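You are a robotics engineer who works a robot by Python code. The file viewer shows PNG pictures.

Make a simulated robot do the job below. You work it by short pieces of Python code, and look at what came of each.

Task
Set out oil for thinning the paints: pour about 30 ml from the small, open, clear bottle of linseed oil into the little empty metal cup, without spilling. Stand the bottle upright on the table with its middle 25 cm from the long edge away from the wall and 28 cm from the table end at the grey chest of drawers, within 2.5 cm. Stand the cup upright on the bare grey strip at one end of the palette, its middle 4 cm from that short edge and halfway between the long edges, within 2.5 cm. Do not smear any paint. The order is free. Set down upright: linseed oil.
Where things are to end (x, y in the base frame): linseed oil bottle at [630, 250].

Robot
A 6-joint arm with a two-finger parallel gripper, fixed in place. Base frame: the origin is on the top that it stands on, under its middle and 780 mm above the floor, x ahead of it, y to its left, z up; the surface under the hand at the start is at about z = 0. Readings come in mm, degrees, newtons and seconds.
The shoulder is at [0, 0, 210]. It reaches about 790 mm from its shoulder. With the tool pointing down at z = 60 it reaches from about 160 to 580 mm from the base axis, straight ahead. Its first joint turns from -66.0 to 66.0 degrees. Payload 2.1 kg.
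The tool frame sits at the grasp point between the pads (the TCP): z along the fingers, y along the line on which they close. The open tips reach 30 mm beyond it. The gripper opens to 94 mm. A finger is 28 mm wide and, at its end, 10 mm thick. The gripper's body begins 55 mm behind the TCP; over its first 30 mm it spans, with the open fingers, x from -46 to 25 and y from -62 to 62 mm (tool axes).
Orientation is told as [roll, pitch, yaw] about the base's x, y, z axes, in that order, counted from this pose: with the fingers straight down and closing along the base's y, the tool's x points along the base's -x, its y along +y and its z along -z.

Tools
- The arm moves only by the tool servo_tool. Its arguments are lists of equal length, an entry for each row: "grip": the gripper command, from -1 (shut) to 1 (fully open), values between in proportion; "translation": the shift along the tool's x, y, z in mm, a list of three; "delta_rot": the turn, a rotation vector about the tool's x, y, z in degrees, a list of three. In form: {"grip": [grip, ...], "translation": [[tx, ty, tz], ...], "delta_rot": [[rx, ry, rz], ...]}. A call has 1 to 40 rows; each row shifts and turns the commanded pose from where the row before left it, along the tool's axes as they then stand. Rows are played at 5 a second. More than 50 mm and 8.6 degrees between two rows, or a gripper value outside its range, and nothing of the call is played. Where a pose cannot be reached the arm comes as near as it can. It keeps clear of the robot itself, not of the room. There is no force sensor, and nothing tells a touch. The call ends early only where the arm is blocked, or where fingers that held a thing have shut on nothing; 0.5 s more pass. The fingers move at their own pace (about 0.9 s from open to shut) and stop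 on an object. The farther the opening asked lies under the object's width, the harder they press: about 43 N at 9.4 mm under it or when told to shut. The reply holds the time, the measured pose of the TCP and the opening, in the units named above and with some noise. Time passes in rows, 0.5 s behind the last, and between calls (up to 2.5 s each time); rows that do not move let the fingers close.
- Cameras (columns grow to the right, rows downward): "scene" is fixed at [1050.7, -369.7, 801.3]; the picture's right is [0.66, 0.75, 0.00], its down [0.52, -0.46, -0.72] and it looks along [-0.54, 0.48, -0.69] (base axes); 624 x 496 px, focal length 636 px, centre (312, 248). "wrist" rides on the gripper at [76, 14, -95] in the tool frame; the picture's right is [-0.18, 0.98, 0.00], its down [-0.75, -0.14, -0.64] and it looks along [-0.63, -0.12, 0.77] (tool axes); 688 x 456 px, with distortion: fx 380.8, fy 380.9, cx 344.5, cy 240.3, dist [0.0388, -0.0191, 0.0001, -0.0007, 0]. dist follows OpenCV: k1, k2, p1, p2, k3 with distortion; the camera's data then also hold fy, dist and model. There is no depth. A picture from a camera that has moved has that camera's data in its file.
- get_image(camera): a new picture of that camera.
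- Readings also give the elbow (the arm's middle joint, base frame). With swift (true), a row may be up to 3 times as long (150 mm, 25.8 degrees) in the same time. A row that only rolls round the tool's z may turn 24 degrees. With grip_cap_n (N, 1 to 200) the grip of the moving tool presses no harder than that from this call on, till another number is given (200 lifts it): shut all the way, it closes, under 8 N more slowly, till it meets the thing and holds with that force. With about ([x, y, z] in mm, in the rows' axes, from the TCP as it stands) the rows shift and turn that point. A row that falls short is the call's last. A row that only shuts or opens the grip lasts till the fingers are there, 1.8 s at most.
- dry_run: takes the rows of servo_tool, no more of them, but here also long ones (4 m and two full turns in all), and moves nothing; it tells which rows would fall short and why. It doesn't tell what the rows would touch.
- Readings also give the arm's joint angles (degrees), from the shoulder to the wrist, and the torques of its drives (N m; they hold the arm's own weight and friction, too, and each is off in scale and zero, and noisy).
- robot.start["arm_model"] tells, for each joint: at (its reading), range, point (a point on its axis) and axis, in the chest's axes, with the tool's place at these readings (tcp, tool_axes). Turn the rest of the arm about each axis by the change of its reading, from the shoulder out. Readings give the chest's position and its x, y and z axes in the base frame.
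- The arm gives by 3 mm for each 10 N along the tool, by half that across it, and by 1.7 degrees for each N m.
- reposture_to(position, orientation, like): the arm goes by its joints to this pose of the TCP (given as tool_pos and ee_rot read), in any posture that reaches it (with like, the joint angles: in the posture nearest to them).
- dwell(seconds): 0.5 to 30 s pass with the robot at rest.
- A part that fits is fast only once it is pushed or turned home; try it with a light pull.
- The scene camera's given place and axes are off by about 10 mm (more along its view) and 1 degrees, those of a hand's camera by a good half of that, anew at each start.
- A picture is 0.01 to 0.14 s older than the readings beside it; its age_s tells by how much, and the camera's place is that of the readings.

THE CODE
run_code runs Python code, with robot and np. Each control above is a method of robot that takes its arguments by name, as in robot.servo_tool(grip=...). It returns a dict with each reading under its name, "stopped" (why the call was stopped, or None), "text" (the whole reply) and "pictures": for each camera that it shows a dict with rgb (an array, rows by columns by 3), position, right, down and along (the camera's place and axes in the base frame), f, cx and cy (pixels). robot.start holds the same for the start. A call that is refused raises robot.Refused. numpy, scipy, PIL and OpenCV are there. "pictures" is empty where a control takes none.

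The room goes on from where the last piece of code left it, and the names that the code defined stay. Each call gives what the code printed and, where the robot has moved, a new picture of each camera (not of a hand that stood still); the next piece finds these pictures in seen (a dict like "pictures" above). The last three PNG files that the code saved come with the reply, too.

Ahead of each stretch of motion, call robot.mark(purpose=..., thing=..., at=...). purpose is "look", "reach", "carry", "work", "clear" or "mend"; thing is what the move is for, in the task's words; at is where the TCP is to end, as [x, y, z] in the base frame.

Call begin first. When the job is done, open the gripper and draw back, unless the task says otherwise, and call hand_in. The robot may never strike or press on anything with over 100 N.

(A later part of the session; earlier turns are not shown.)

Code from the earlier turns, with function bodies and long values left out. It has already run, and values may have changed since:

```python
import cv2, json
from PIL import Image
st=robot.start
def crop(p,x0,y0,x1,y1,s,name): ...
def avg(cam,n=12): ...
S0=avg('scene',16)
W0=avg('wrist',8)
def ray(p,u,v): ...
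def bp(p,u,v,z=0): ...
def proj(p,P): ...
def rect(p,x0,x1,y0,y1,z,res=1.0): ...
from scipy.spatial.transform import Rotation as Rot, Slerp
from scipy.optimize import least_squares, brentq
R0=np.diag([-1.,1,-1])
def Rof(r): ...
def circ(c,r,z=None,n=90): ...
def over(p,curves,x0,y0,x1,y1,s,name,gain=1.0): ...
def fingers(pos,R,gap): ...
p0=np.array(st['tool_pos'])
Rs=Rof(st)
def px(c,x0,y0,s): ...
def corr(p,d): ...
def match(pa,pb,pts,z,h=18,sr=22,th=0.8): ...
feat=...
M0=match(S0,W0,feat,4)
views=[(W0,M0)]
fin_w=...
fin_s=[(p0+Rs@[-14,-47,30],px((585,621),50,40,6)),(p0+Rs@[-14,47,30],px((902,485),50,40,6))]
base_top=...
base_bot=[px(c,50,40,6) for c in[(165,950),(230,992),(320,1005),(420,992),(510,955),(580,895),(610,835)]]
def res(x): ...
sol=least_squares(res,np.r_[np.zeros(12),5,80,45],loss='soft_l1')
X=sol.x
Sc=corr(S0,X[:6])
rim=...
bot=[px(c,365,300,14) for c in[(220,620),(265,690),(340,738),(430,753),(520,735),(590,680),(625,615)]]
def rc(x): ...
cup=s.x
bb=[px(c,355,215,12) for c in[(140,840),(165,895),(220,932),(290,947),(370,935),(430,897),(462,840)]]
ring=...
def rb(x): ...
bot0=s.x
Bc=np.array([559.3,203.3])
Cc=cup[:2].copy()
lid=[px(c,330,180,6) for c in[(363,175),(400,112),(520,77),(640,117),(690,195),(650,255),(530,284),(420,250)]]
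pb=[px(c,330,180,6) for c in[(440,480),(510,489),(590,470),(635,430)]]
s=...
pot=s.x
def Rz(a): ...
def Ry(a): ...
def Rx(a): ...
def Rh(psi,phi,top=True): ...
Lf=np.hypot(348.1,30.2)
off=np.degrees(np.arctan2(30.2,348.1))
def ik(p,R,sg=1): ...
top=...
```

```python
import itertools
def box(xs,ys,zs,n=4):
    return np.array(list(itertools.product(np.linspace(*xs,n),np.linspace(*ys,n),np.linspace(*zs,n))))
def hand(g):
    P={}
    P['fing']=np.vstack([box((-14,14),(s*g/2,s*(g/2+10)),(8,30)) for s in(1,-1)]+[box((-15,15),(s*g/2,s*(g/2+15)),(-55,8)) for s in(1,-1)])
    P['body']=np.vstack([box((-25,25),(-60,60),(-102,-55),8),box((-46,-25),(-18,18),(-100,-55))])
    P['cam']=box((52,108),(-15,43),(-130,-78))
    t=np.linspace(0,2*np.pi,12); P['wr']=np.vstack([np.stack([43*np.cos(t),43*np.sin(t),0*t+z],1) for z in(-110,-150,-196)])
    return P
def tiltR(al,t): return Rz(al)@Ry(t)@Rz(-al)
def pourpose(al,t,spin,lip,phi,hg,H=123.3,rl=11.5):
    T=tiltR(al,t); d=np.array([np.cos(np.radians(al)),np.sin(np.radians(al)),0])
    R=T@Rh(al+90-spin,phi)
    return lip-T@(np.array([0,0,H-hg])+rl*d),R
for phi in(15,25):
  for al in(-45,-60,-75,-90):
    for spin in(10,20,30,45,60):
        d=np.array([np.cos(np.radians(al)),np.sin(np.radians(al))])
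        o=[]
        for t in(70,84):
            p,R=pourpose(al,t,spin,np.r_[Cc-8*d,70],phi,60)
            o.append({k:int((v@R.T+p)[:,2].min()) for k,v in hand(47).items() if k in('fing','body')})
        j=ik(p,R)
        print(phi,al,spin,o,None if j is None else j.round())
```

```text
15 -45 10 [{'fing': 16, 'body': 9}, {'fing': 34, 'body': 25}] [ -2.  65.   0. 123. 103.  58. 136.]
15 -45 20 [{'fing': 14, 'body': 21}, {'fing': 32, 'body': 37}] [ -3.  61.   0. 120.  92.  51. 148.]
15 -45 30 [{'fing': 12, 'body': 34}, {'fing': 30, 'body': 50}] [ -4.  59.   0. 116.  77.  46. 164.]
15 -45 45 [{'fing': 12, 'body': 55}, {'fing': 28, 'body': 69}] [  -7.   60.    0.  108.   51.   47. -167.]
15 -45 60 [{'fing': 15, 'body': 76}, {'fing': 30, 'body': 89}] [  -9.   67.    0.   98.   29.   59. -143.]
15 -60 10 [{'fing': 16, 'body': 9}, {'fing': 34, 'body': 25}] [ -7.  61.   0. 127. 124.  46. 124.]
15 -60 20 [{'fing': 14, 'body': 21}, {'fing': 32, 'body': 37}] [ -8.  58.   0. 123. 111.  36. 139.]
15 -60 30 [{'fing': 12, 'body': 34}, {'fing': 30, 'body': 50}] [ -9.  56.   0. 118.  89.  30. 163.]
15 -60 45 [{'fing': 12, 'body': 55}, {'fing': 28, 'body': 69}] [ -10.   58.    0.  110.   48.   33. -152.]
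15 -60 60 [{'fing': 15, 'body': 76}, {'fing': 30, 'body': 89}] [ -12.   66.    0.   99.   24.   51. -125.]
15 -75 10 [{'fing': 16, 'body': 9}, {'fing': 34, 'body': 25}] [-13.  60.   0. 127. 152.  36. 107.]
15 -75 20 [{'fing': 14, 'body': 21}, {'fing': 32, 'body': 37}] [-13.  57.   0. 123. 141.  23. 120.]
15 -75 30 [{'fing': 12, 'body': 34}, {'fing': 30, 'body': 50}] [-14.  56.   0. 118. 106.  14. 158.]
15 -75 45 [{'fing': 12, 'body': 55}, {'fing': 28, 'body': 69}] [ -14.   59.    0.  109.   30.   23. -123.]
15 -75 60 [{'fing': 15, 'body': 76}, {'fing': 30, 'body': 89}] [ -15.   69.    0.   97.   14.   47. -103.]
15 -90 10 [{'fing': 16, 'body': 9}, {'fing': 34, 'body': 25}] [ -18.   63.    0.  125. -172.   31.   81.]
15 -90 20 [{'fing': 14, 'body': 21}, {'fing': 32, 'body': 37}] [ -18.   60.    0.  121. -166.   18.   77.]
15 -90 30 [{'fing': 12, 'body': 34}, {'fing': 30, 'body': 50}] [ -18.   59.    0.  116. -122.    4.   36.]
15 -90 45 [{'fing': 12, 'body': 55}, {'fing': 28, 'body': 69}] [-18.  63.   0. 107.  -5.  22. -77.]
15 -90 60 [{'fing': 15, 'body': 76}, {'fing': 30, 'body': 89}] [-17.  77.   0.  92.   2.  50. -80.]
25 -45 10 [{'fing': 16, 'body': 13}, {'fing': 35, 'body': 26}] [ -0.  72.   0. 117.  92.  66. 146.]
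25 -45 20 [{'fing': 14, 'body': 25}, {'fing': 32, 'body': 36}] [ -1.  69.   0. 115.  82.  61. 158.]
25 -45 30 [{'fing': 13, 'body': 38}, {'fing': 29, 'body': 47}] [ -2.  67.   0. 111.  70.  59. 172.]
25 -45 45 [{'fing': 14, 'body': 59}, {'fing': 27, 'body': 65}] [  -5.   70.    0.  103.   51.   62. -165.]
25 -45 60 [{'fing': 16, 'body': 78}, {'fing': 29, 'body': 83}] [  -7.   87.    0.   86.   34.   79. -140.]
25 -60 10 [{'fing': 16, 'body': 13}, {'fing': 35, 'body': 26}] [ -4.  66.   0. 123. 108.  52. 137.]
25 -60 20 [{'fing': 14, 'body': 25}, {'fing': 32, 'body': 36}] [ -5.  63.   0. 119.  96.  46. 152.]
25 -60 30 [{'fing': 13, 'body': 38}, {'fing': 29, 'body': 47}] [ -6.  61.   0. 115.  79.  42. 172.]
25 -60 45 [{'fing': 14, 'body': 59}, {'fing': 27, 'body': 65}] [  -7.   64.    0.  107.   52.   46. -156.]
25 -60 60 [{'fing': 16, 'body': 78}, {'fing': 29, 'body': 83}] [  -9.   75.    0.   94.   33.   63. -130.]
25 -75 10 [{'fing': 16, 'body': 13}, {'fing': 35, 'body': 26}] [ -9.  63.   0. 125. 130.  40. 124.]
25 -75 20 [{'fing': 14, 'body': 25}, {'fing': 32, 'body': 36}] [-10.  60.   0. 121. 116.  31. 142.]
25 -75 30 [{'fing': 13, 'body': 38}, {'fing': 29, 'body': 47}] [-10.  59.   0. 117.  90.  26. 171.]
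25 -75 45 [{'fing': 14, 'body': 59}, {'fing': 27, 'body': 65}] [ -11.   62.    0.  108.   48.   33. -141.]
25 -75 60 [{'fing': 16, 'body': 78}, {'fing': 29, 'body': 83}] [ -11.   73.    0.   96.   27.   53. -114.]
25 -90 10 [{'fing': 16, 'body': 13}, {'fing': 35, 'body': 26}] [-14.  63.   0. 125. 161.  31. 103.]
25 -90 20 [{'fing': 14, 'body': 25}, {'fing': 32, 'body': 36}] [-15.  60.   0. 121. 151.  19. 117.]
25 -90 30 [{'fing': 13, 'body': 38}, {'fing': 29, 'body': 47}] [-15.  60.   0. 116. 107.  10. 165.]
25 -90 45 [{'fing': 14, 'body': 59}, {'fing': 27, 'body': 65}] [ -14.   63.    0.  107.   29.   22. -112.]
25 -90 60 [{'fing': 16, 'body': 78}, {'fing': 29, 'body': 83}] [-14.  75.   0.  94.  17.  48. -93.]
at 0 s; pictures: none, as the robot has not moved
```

```python
def fk(j):
    az=-j[0]; e=np.radians(90-j[1]); fa=90-j[3]-6.94
    el=250*np.array([np.cos(e),0,np.sin(e)]); F=Rz(az)@Ry(-fa)
    w=np.array([0,0,210])+Rz(az)@el+F@[348.1,0,30.2]
    R=F@Rot.from_euler('XYX',j[4:],degrees=True).as_matrix()@Ry(-90)@R0
    return w+196*R[:,2],R
camT=np.array([76,14,-95.])
cur=dict(p=np.array([262.8,16.2,279.0]),R=Rs.copy())
def rows(path,p=None,R=None):
    p=cur['p'] if p is None else p; R=cur['R'] if R is None else R
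    T=[];D=[]
    for q,Q in path:
        T.append((R.T@(q-p)).tolist()); D.append(Rot.from_matrix(R.T@Q).as_rotvec(degrees=True).tolist()); p,R=q,Q
    return T,D
def gl(g,n): return [float(g)]*n if np.isscalar(g) else [float(a) for a in g]
def dry(path,g,k=3):
    T,D=rows(path); print('max step',np.linalg.norm(T,axis=1).max(),np.linalg.norm(D,axis=1).max())
    for q,Q in path[::k]+[path[-1]]: print(q,ik(q,Q))
    print(robot.dry_run(grip=gl(g,len(T)),translation=T,delta_rot=D)['text'])
log=[]
def go(path,g,**kw):
    T,D=rows(path); r=robot.servo_tool(grip=gl(g,len(T)),translation=T,delta_rot=D,**kw)
    cur['p'],cur['R']=path[-1][0].copy(),path[-1][1].copy(); log.append(r)
    print(r['text']); print('err',np.array(r['tool_pos'])-cur['p'],Rot.from_matrix(Rof(r)@cur['R'].T).as_rotvec(degrees=True))
    return r
def ease(n,a=0.25):
    t=np.linspace(0,1,2001); v=np.minimum(1,np.minimum(t,1-t)/a); v=v*v*(3-2*v); s=np.cumsum(v); s=(s-s[0])/(s[-1]-s[0])
    return np.interp(np.arange(1,n+1)/n,t,s)
def u2(a): return np.array([np.cos(np.radians(a)),np.sin(np.radians(a))])
pg=np.r_[Bc-90*u2(40),122]; Rg=Rh(40,20)
ja,jb=ik(cur['p'],cur['R']),ik(pg,Rg)
path=[(cur['p']+(pg-cur['p'])*s,fk(ja+(jb-ja)*s)[1]) for s in ease(27,0.2)]
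dry(path,1)
```

```text
max step 14.12879734513286 7.969379158678395
[263.13  16.39 278.77] [ -3.28 -19.85   0.    83.16   0.38  89.8    3.33]
[277.42  24.5  268.91] [  0.65 -16.31   0.    85.89   8.12  87.74   1.37]
[308.17  41.97 247.7 ] [ 7.2  -7.98  0.   93.2  24.29 84.5  -0.22]
[339.78  59.92 225.89] [ 11.22   0.63   0.   101.99  40.13  81.35   1.61]
[371.38  77.87 204.09] [ 12.73   8.28   0.   111.23  55.71  77.04   6.06]
[402.99  95.82 182.28] [ 11.77  14.39   0.   120.04  71.87  70.9   12.23]
[434.59 113.78 160.47] [  8.11  18.87   0.   127.41  89.41  62.59  19.53]
[466.17 131.71 138.68] [  1.74  22.19   0.   132.13 108.6   51.71  27.72]
[488.02 144.12 123.61] [ -3.81  24.41   0.   133.26 122.49  42.34  33.74]
[490.36 145.45 122.  ] [ -4.43  24.67   0.   133.27 123.98  41.24  34.38]
every row is in reach
at 0 s; pictures: scene, wrist
```

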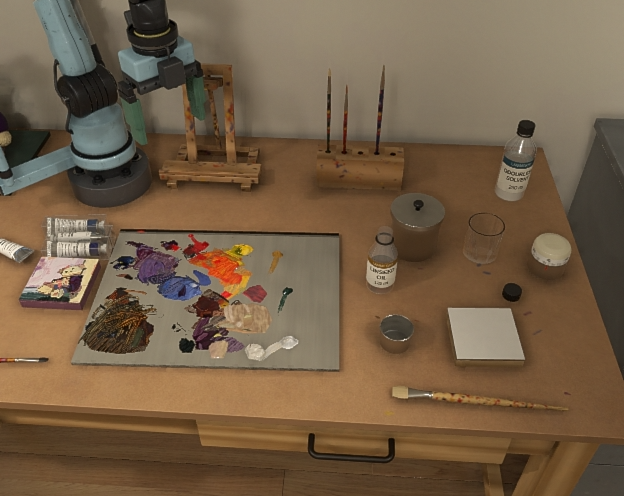

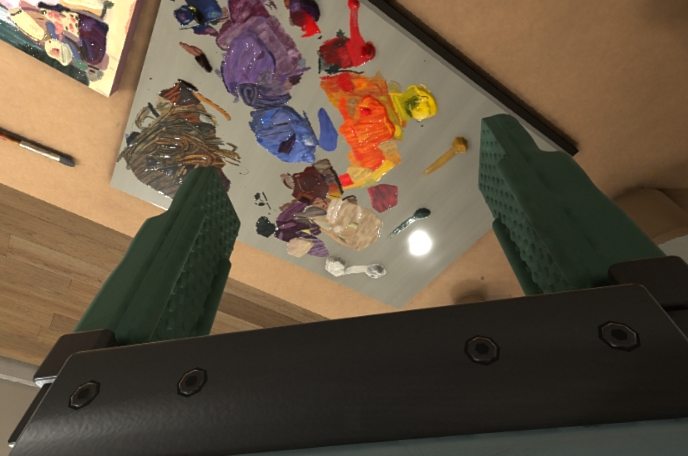

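```python
robot.mark(purpose='reach',thing='linseed oil bottle',at=[559,203,60])
r1=go(path,1)
print(ik(cur['p'],cur['R']))
W1=avg('wrist',10);S1=avg('scene',10)
crop(W1,0,0,688,456,2,'a.png')
```

```text
clock: 5.7
tool_pos: [490.3, 146.0, 122.7]
ee_rot: [0.6, 69.9, -139.4]
finger_gap: 94.0
joint angles: [-4.5, 34.8, 0.0, 154.5, 57.6, 40.1, 115.7]
joint torques: [-0.12, -8.8, -0.39, -5.12, 0.46, -0.48, -0.13]
elbow: [143.0, 11.1, 413.8]
joints allow a turn about the tool's z of: [50.0, -280.0]
chest position: [-0.1, -0.8, 208.9]
chest axes: [[1.0, 0.0, 0.0], [0.0, 1.0, 0.0], [0.0, 0.0, 1.0]]
err [-0.06  0.55  0.7 ] [-0.22 -0.06  0.04]
[ -4.43  24.67   0.   133.27 123.98  41.24  34.38]
at 6 s; pictures: scene, wrist, a.png
```

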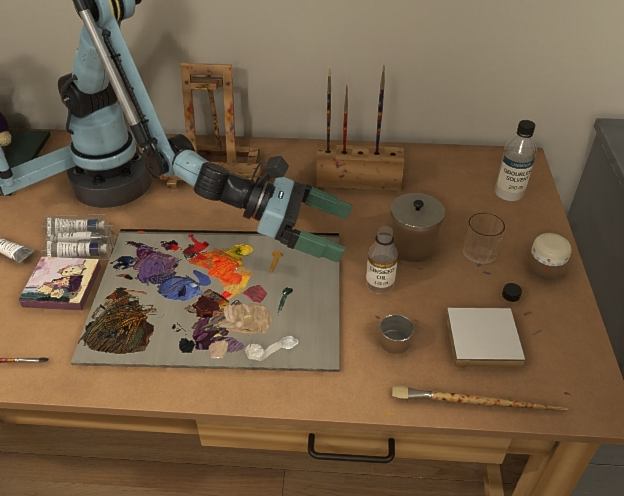

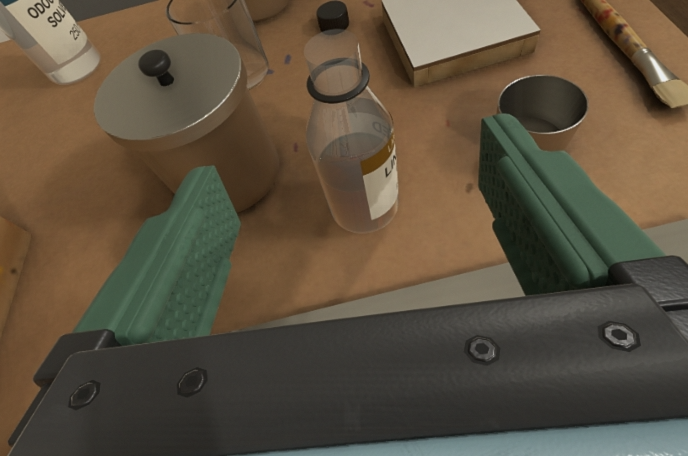

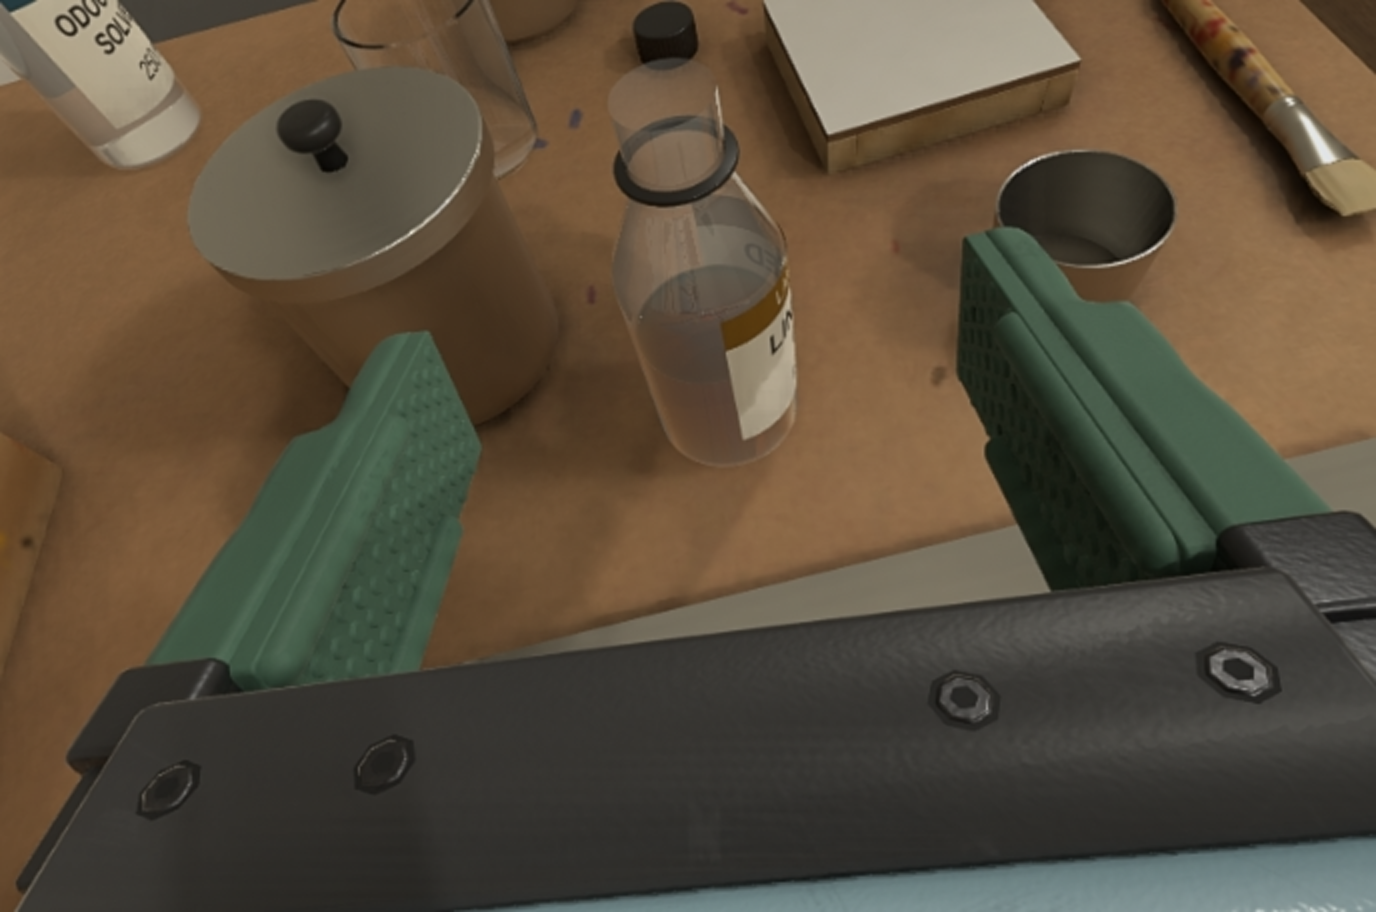

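```python
def ik(p,R,sg=1):
    w=p-196*R[:,2]; az=np.degrees(np.arctan2(w[1],w[0])); r=np.hypot(w[0],w[1])-100; h=w[2]-209; d=np.hypot(r,h)
    if d>500: return None
    a0=np.degrees(np.arctan2(h,r)); a1=np.degrees(np.arccos(d/500))
    a,b,c=Rot.from_matrix(Rz(az).T@R@(Ry(-90)@R0).T).as_euler('XYX',degrees=True)
    return np.array([-az,90-a0-a1,0,90-a0+a1,a,b,c])
print(ik(cur['p'],cur['R']))
print(cur['R'].T@(W1['position']-cur['p']))
Wc1=corr(W1,X[6:12])
over(Wc1,[],290,15,420,245,6,'a.png',1.5)
over(Wc1,[circ(Cc,25.5,36),circ(Cc,22.7,0.5)],455,60,605,205,7,'b.png',1.5)
over(Sc,[],365,200,545,375,6,'c.png',1.4)
```

```text
[ -4.43  34.71   0.   154.41  57.97  40.15 115.56]
[ 76.49  12.5  -94.51]
at 6 s; pictures: a.png, b.png, c.png
```

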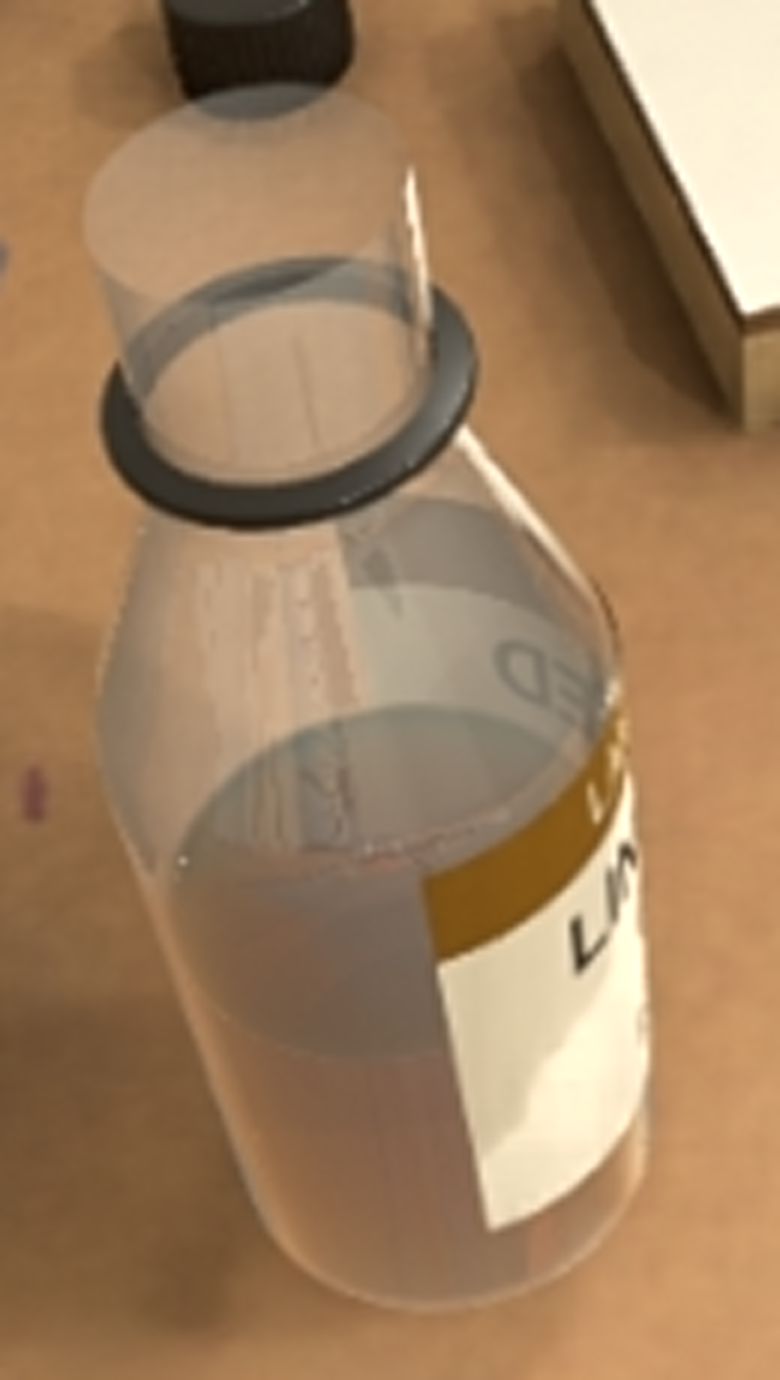

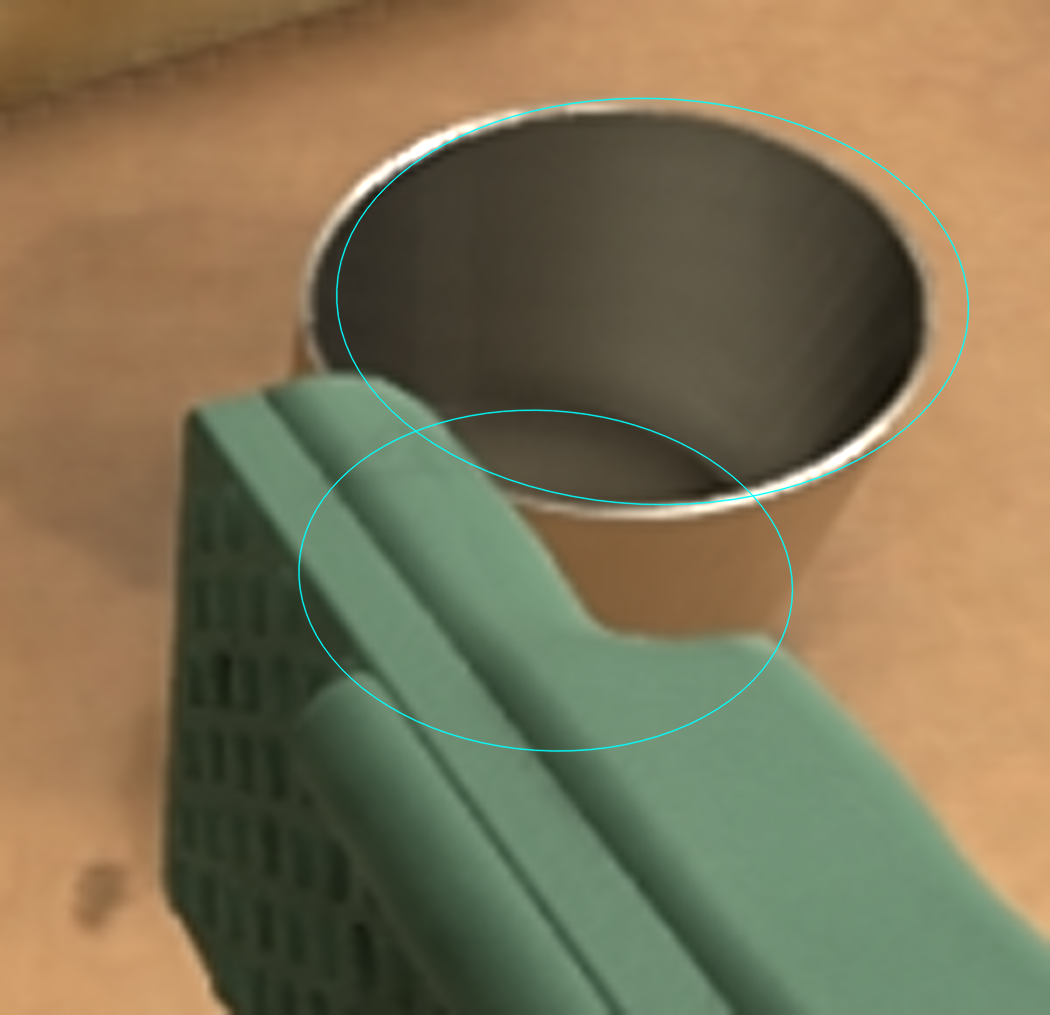

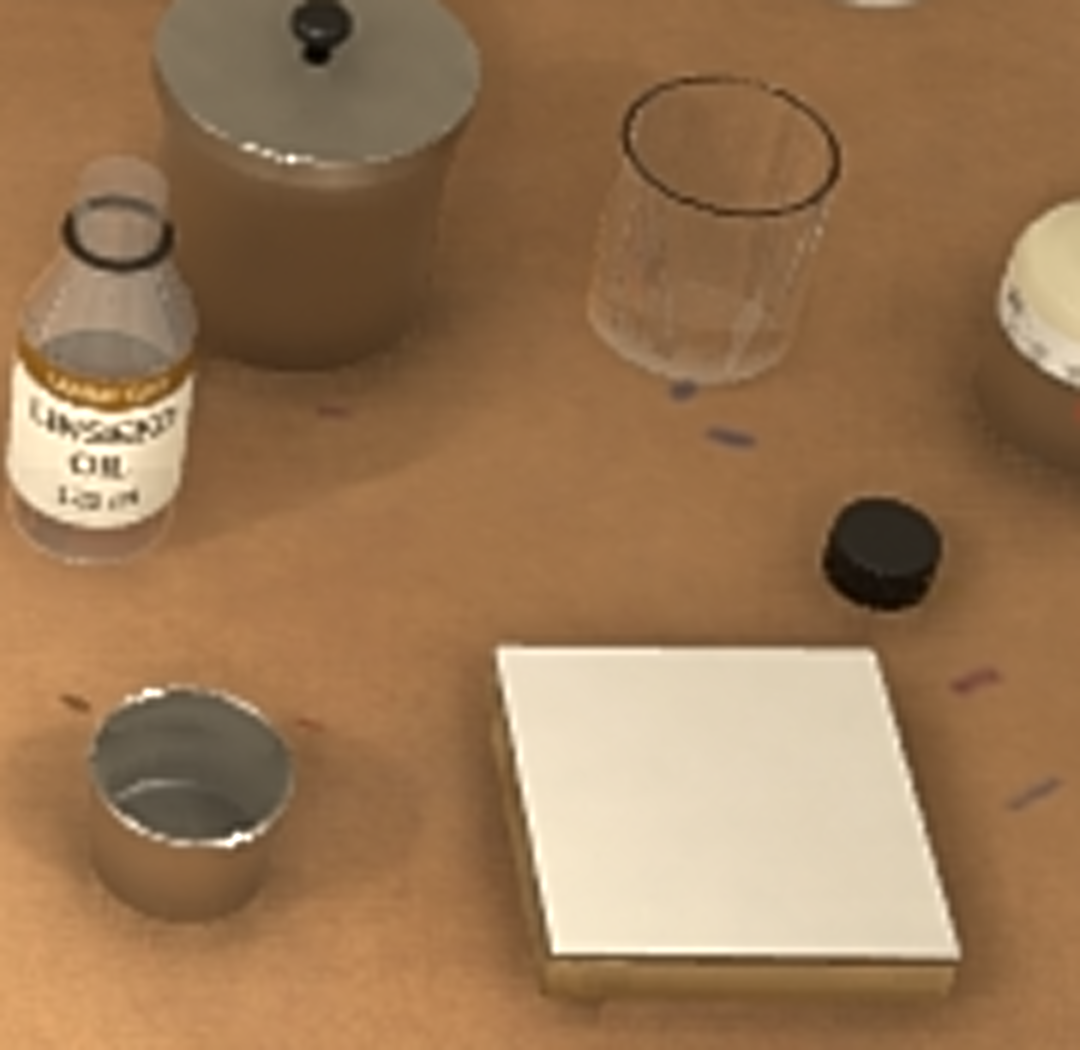

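```python
def avg(cam,n=12):
    ps=[robot.get_image(camera=cam)['pictures'][cam] for i in range(n)]
    p=dict(ps[-1]); p['rgb']=np.mean([q['rgb'].astype(float) for q in ps],0)
    for k in('position','right','down','along'): p[k]=np.mean([q[k] for q in ps],0)
    p['sd']=np.std([q['position'] for q in ps],0)
    return p
W1=avg('wrist',16); print(W1['sd'],cur['R'].T@(W1['position']-cur['p']), cur['R'].T@(r1['pictures']['wrist']['position']-cur['p']))
np.set_printoptions(precision=4); print([cur['R'].T@W1[k] for k in('right','down','along')],[Rs.T@W0[k] for k in('right','down','along')]); np.set_printoptions(precision=2)
p1,R1=cur['p'].copy(),cur['R'].copy()
over(corr(S1,X[:6]),fingers(p1,R1,94),235,145,365,275,8,'a.png',1.4)
```

```text
Traceback (most recent call last):
  File "code11", line 8, in <module>
    W1=avg('wrist',16); print(W1['sd'],cur['R'].T@(W1['position']-cur['p']), cur['R'].T@(r1['pictures']['wrist']['position']-cur['p']))
                                                                                         ~~~~~~~~~~~~~~^^^^^^^^^
KeyError: 'wrist'
at 6 s; pictures: none, as the robot has not moved
```

```python
print(W1['sd'],cur['R'].T@(W1['position']-cur['p']))
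np.set_printoptions(precision=4); print([cur['R'].T@W1[k] for k in('right','down','along')],[Rs.T@W0[k] for k in('right','down','along')]); np.set_printoptions(precision=2)
p1,R1=cur['p'].copy(),cur['R'].copy()
print(Rof(r1).T@(W1['position']-r1['tool_pos']))
over(corr(S1,X[:6]),fingers(p1,R1,94),235,145,365,275,8,'a.png',1.4)
```

```text
[0. 0. 0.] [ 76.49  12.5  -94.51]
[array([-0.182 ,  0.9833, -0.0027]), array([-0.7517, -0.141 , -0.6443]), array([-0.6339, -0.1152,  0.7648])] [array([-0.1849,  0.9827,  0.0008]), array([-0.753 , -0.1412, -0.6427]), array([-0.6315, -0.1195,  0.7661])]
[ 75.51  13.29 -94.69]
at 6 s; pictures: a.png
```

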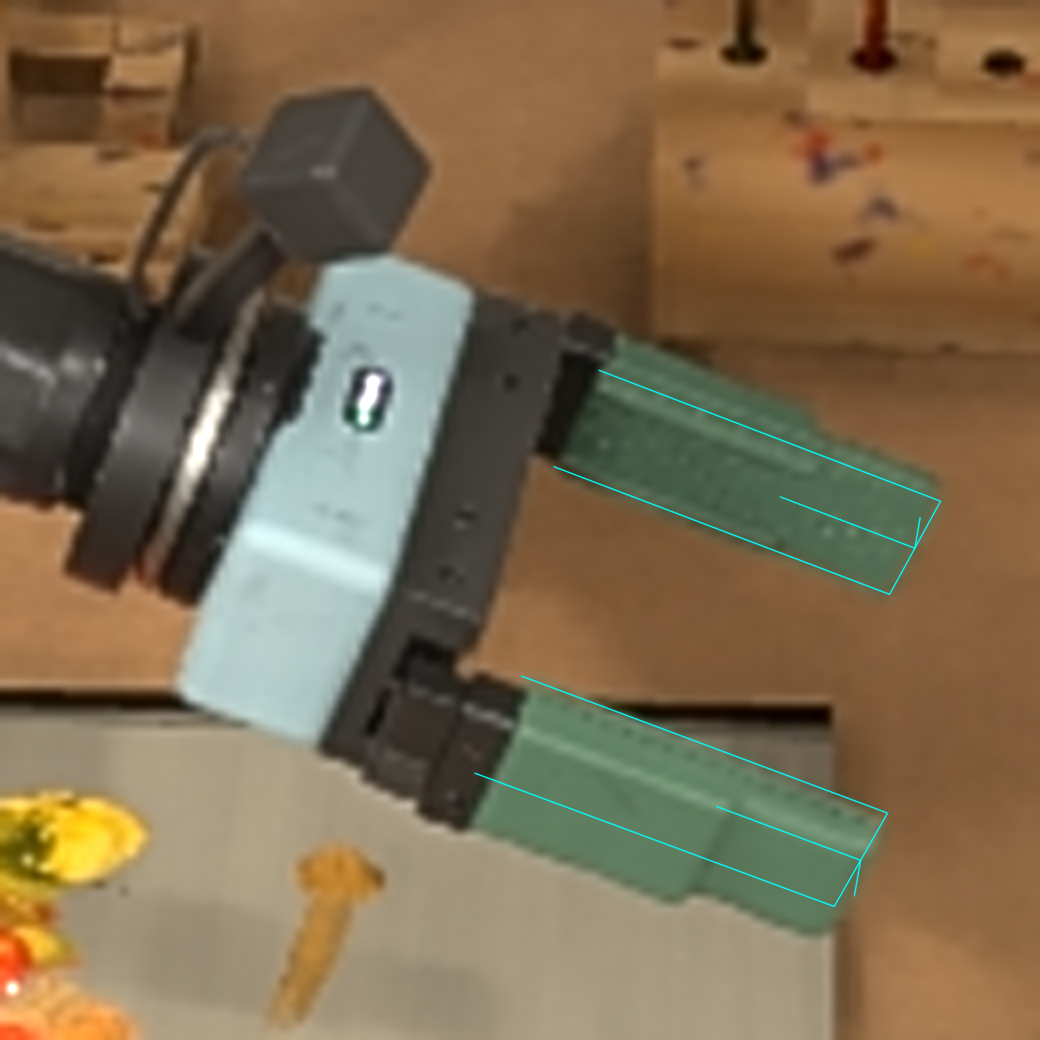

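```python
sp=lambda c:px(c,365,200,6); wp=lambda c:px(c,0,0,2)
specks=[(sp(a),wp(b)) for a,b in[((76,703),(938,375)),((331,411),(591,294)),((729,437),(575,118)),((683,390),(541,143)),((976,681),(738,8)),((310,724),(896,247))]]
pts3=[(sp(a),wp(b)) for a,b in[((497,647),(829,135)),((552,954),(1081,62)),((321,22),(309,126))]]
fin_s+= [(p1+R1@[14,-47,30],px((938,503),235,145,8)),(p1+R1@[-14,-47,30],px((887,597),235,145,8)),(p1+R1@[14,47,30],px((885,818),235,145,8))]
rimw=[px(c,455,60,7) for c in[(310,300),(325,245),(375,182),(440,140),(530,111),(620,106),(720,120),(810,160),(890,225),(928,310),(912,390),(870,440),(810,476),(740,502),(650,514),(560,508)]]
bw=lambda L:[px(c,290,15,6) for c in L]
topw=bw([(84,215),(100,165),(160,113),(270,84),(340,92),(395,130),(413,178),(385,235),(310,283),(210,303),(140,292),(98,258)])
ringw=bw([(100,420),(120,475),(175,515),(260,531),(350,512),(430,460),(480,370),(462,312),(112,372)])
botw=bw([(285,1255),(350,1296),(430,1312),(520,1296),(600,1245),(640,1185)])
liqw=bw([(172,890),(205,815),(280,750),(350,716),(430,703),(500,712),(560,740),(225,1015),(290,1048),(360,1061),(435,1053)])
def cr(p,L,c,z,r,sd): return [(np.linalg.norm(bp(p,*u,z)[:2]-c)-r)/sd for u in L]
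def res2(x):
    r=list(res(x)); s=corr(S0,x[:6]); w=corr(corr(W1,x[6:12]),x[15:21]); r+=list(x[15:18]/0.7)+list(x[18:21]/0.2)
    for a,b in specks: r+=list((bp(s,*a,0)-bp(w,*b,0))[:2]/1.5)
    for (a,b),z in zip(pts3,(x[21],x[21],x[22])): r+=list((bp(s,*a,z)-bp(w,*b,z))[:2]/1.2)
    c=x[23:28]; r+=cr(s,rim,c[:2],c[2],c[3],1)+cr(s,bot,c[:2],0.5,c[4],1)+cr(w,rimw,c[:2],c[2],c[3],0.6)
    b=x[28:]; r+=cr(s,bb,b[:2],1.5,b[2],1.2)+cr(w,botw,b[:2],1.5,b[2],.6)+cr(s,ring,b[:2],b[3],b[4]-1.3,1)+cr(w,ringw,b[:2],b[3],b[4],.5)+cr(s,top_,b[:2],b[5],b[6],1)+cr(w,topw,b[:2],b[5],b[6],.5)
    return np.array(r)
top_=[px(c,355,215,12) for c in[(278,190),(300,152),(365,130),(425,150),(457,195)]]
sol=least_squares(res2,np.r_[X[:15],np.zeros(6),20,100,cup,bot0],loss='soft_l1'); X2=sol.x
print(X2[:15],X2[15:23],'\ncup',X2[23:28],'\nbottle',X2[28:]); print(sol.fun)
X=X2[:15]; Sc=corr(S0,X[:6]); Wc1=corr(corr(W1,X[6:12]),X2[15:21]); Bc=X2[28:30].copy(); Cc=X2[23:25].copy()
s=least_squares(lambda x:cr(Wc1,liqw,Bc,x[0],x[1],1),[48,22]);print('liquid',s.x,s.fun)
over(Wc1,[circ(Bc,X2[30],1.5),circ(Bc,s.x[1],s.x[0]),circ(Bc,23.5,76),circ(Bc,23.5,25),circ(Bc,X2[32],X2[31]),circ(Bc,X2[34],X2[33])],290,15,420,245,6,'a.png',1.5)
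```

```text
[-4.72  7.81  9.22  0.59 -0.27 -0.15 -2.64  3.56  2.96 -0.16  0.57  0.09
  5.83 78.55 42.8 ] [ 0.01 -0.17 -0.21 -0.03  0.03 -0.04 18.17 99.48] 
cup [660.48 133.94  35.64  25.51  22.92] 
bottle [557.93 205.17  23.19 105.36  14.89 122.17  12.01]
[-0.59  0.98  0.66  0.74 -0.34 -0.19 -0.66  0.89  0.74 -0.32  1.13  0.18
  0.42  0.01  0.09  0.49  0.13 -0.02 -0.12 -0.37  0.05 -0.34  0.19 -0.02
 -0.14 -0.11 -0.02 -0.25 -0.08  0.74 -0.1  -0.23  0.04  0.21 -0.07 -0.67
  0.45  0.44 -0.15  0.65  0.16 -0.31 -0.03 -0.06 -0.15  0.61  0.4  -0.54
  0.26 -0.68  0.54  0.23 -0.15 -0.28  0.09  0.17  0.25  0.15  0.14  0.04
 -0.23  0.15  0.73  0.01 -0.29 -1.04 -0.01  1.42  1.05 -0.48 -1.17  0.18
  0.53  0.45 -0.3  -1.16 -0.1   0.01 -0.24 -0.3  -0.16  0.14 -0.21  0.21
 -0.38 -0.25 -0.68 -0.18 -0.47 -0.1   0.56  0.24  0.17  0.33  0.15 -0.27
  0.55  0.28  0.09 -0.03  0.06  0.06  0.48 -0.2  -0.08  0.48  0.22 -0.34
 -0.15  0.1   0.26  0.52  0.16 -0.02 -0.    0.12 -0.07 -0.15 -0.1  -0.05
  0.25  0.51  0.11 -0.32 -0.8   0.17 -0.39 -0.54 -0.31  0.28  0.9   0.58
  0.31 -0.9  -0.94 -0.5   0.06  0.25  0.02  0.24  0.12 -0.14 -0.23  0.65
  0.71  0.27 -0.47 -0.84 -0.11  0.22 -0.57 -0.5  -0.21  0.34  0.82 -0.62
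 -0.44 -0.54 -0.73 -0.94 -0.58  0.06 -0.57 -0.47 -0.91  0.3  -0.08  0.07
  0.75  0.54 -0.25  0.22  0.56  0.66 -0.67 -0.91  0.25 -0.09  0.07 -0.21
  0.53  0.96  0.08 -0.4  -0.88  0.14  0.61  0.25 -0.03  0.05 -0.45]
liquid [48.76 22.52] [-0.34 -0.72 -0.91 -0.13  0.47  0.77  0.87 -0.15 -0.17  0.1   0.19]
at 6 s; pictures: a.png
```

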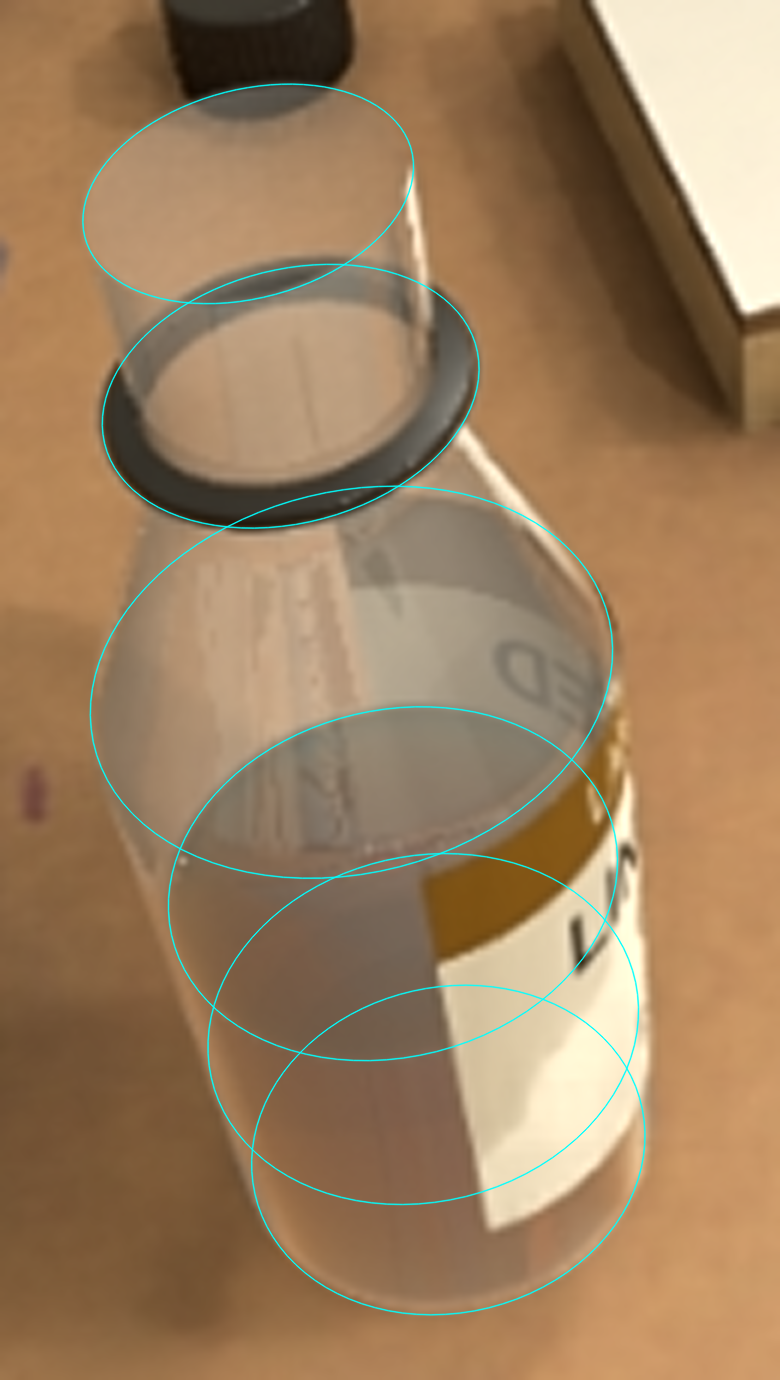

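```python
Bc=np.array([558.3,204.7]); H=122.2
def rin(z,Ri=22.5,rn=11.2,zs=77.5,zn=105): return np.interp(z,[0,zs,zn,H],[Ri,Ri,rn,rn])
def Vplane(t,head=0,**k):
    z=np.linspace(1.5,H,600); r=rin(z,**k); t=np.radians(t)
    x0=r[-1]-((H-z)*np.cos(t)+head)/np.sin(t); c=np.clip(x0/r,-1,1)
    return np.trapezoid(r*r*(np.arccos(c)-c*np.sqrt(1-c*c)),z)/1000 if hasattr(np,'trapezoid') else np.trapz(r*r*(np.arccos(c)-c*np.sqrt(1-c*c)),z)/1000
for t in range(70,90,1): print(t,round(Vplane(t),1),round(Vplane(t,2),1),round(Vplane(t,4),1))
def bottlepts():
    return np.vstack([circ([0,0],r,z,24) for r,z in[(23.4,z) for z in np.linspace(0,77.5,8)]+[(r,z) for r,z in zip(np.linspace(23.4,12,8),np.linspace(77.5,105,8))]+[(15,105.5),(12,114),(12,H)]])
def cupdist(P):
    r=np.linalg.norm(P[:,:2]-Cc,axis=1); return np.hypot(np.maximum(r-26,0),np.maximum(P[:,2]-36,0)).min()
hg=58
for al in(60,70,80,90):
    for spin in(25,35,45):
        o=[]
        for t,lz in((72,72),(77,66),(84,60)):
            T=tiltR(al,t); R=T@Rh(al-90+spin,20); lip=np.r_[Cc-7*u2(al),lz]
            p=lip-T@np.r_[12*u2(al),H-hg]; hp={k:v@R.T+p for k,v in hand(47).items()}; bpn=(bottlepts()-[0,0,hg])@T.T+p
            o.append((int(hp['fing'][:,2].min()),int(hp['body'][:,2].min()),int(bpn[:,2].min()),int(cupdist(bpn)),int(cupdist(np.vstack(list(hp.values()))))))
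            if t==72: j0=ik(p,R)
        j=ik(p,R); print(al,spin,o,j0[4:].round(),j.round())
```

```text
70 123.4 129.1 134.2
71 120.7 126.6 132.2
72 117.6 123.9 129.9
73 114.1 120.9 127.3
74 110.1 117.5 124.3
75 105.7 113.6 121.0
76 100.9 109.2 117.1
77 95.8 104.4 112.7
78 90.6 99.3 108.0
79 85.2 94.1 103.0
80 79.8 88.8 97.8
81 74.3 83.3 92.4
82 68.8 77.8 87.0
83 63.3 72.3 81.5
84 57.9 66.8 76.0
85 52.5 61.3 70.4
86 47.1 55.8 64.9
87 41.9 50.4 59.4
88 36.8 45.1 54.0
89 31.8 39.9 48.6
60 25 [(18, 34, 23, 21, 22), (18, 34, 27, 19, 26), (21, 33, 35, 18, 29)] [-58.  68. 177.] [-22.  72.   0. 123. -63.  73. 169.]
60 35 [(17, 48, 23, 21, 24), (18, 47, 27, 19, 27), (19, 45, 35, 18, 31)] [-48.  67. 168.] [-21.  70.   0. 118. -54.  74. 162.]
60 45 [(18, 62, 23, 21, 26), (18, 61, 27, 19, 29), (18, 57, 35, 18, 32)] [-37.  68. 159.] [-19.  70.   0. 111. -44.  76. 155.]
70 25 [(18, 34, 23, 21, 22), (18, 34, 27, 20, 26), (21, 33, 36, 18, 29)] [-55.  57. 169.] [-20.  68.   0. 128. -61.  62. 163.]
70 35 [(17, 48, 23, 21, 24), (18, 47, 27, 20, 27), (19, 45, 36, 18, 31)] [-43.  58. 158.] [-18.  66.   0. 122. -51.  65. 154.]
70 45 [(18, 62, 23, 21, 26), (18, 61, 27, 20, 29), (18, 57, 36, 18, 32)] [-33.  61. 148.] [-17.  67.   0. 115. -41.  68. 146.]
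80 25 [(18, 34, 23, 21, 22), (18, 34, 27, 19, 26), (21, 33, 35, 18, 29)] [-48.  47. 159.] [-17.  65.   0. 131. -57.  51. 155.]
80 35 [(17, 48, 23, 21, 24), (18, 47, 27, 19, 27), (19, 45, 35, 18, 31)] [-36.  50. 146.] [-16.  64.   0. 125. -46.  55. 144.]
80 45 [(18, 62, 23, 21, 26), (18, 61, 27, 19, 29), (18, 57, 35, 18, 32)] [-26.  55. 135.] [-15.  64.   0. 118. -37.  61. 135.]
90 25 [(18, 34, 23, 21, 22), (18, 34, 27, 20, 26), (21, 33, 35, 18, 29)] [-37.  38. 144.] [-14.  64.   0. 133. -49.  41. 144.]
90 35 [(17, 48, 23, 21, 24), (18, 47, 27, 20, 27), (19, 45, 35, 18, 31)] [-25.  43. 131.] [-13.  62.   0. 126. -38.  47. 132.]
90 45 [(18, 62, 23, 21, 26), (18, 61, 27, 20, 29), (18, 57, 35, 18, 32)] [-17.  50. 121.] [-12.  63.   0. 119. -30.  54. 123.]
at 6 s; pictures: none, as the robot has not moved
```

```python
def bez(P,s):
    P=[np.array(a,float) for a in P]
    while len(P)>1: P=[a+(b-a)*s for a,b in zip(P[:-1],P[1:])]
    return P[0]
G=np.r_[Bc,hg]; Rg=Rh(40,20)
path=[(bez([cur['p'],G-45*Rg[:,2],G],s),Rg) for s in ease(10,0.35)]
gp=lambda w:w/47-1
robot.mark(purpose='reach',thing='linseed oil bottle',at=G.tolist())
r2=go(path,gp(74),grip_cap_n=18)
W2=avg('wrist',10); Wc2=corr(W2,X[6:12])
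over(Wc2,[circ(Bc,23.2,1.5),circ(Bc,22.5,48.8),circ(Bc,23.4,77.5),circ(Bc,14.9,105.4),circ(Bc,12,H)]+fingers(G,Rg,r2['finger_gap']),100,0,600,380,3,'a.png',1.4)
```

```text
clock: 8.1
tool_pos: [558.1, 204.0, 57.5]
ee_rot: [0.7, 70.0, -139.4]
finger_gap: 73.9
joint angles: [-11.7, 57.0, 0.0, 152.3, 52.3, 34.1, 122.4]
joint torques: [-0.06, -11.21, -0.37, -5.29, 0.31, -0.6, -0.06]
elbow: [207.9, 42.9, 346.9]
joints allow a turn about the tool's z of: [50.0, -290.0]
chest position: [-0.1, -0.8, 208.9]
chest axes: [[1.0, 0.0, 0.0], [0.0, 1.0, 0.0], [0.0, 0.0, 1.0]]
err [-0.2 -0.7 -0.5] [-0.18 -0.15 -0.06]
at 8 s; pictures: scene, wrist, a.png
```

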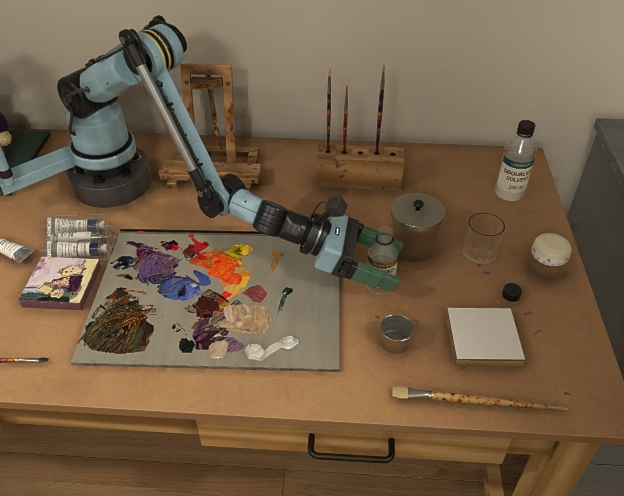

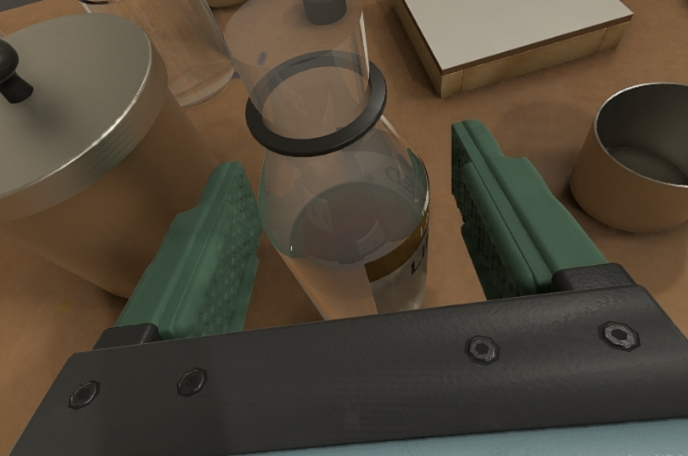

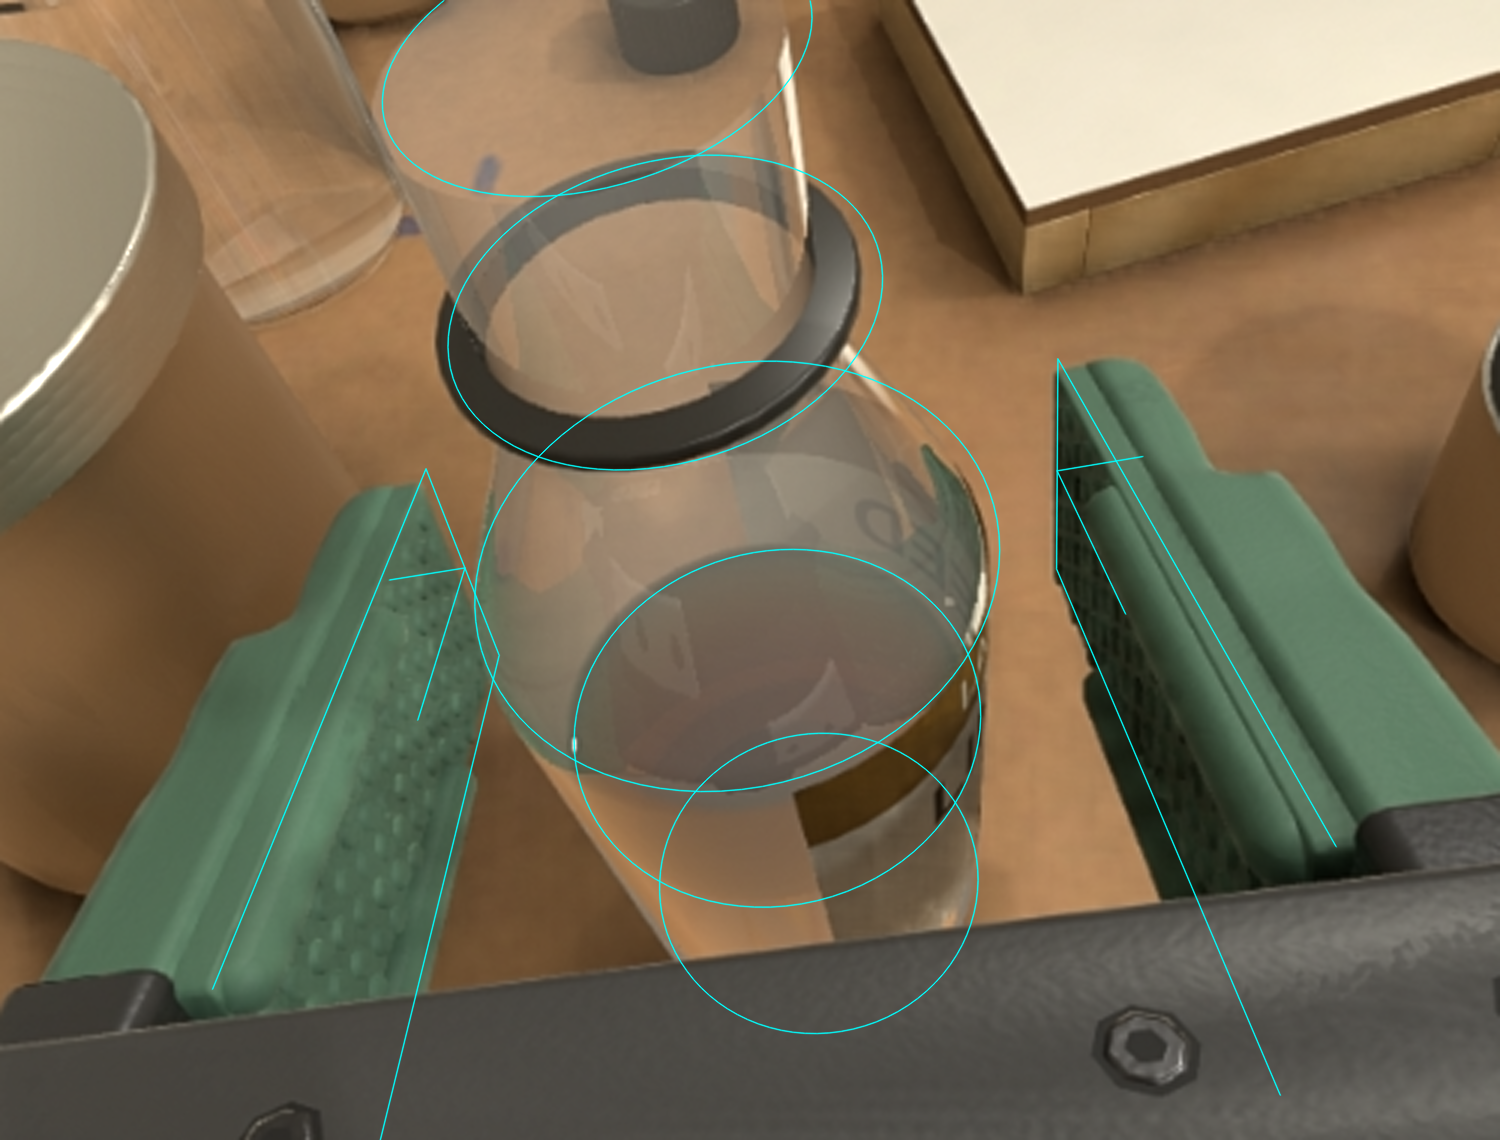

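```python
r3=go([(cur['p'],cur['R'])],-1,grip_cap_n=18)
W3=avg('wrist',10); S3=avg('scene',16)
over(Wc2,[circ(Cc,25.5,35.6),circ(Cc,22.9,0.5),circ(Cc,24,3)],540,60,688,250,5,'a.png',1.4)
```

```text
clock: 9.9
tool_pos: [558.2, 204.2, 57.5]
ee_rot: [0.6, 70.0, -139.4]
finger_gap: 51.7
joint angles: [-11.7, 57.0, 0.0, 152.3, 52.3, 34.1, 122.4]
joint torques: [0.36, -11.37, -0.4, -5.08, 0.41, -0.6, -0.14]
elbow: [203.9, 42.1, 345.8]
joints allow a turn about the tool's z of: [50.0, -290.0]
chest position: [-0.1, -0.8, 208.9]
chest axes: [[1.0, 0.0, 0.0], [0.0, 1.0, 0.0], [0.0, 0.0, 1.0]]
err [-0.1 -0.5 -0.5] [-0.16 -0.13  0.04]
at 10 s; pictures: scene, wrist, a.png
```

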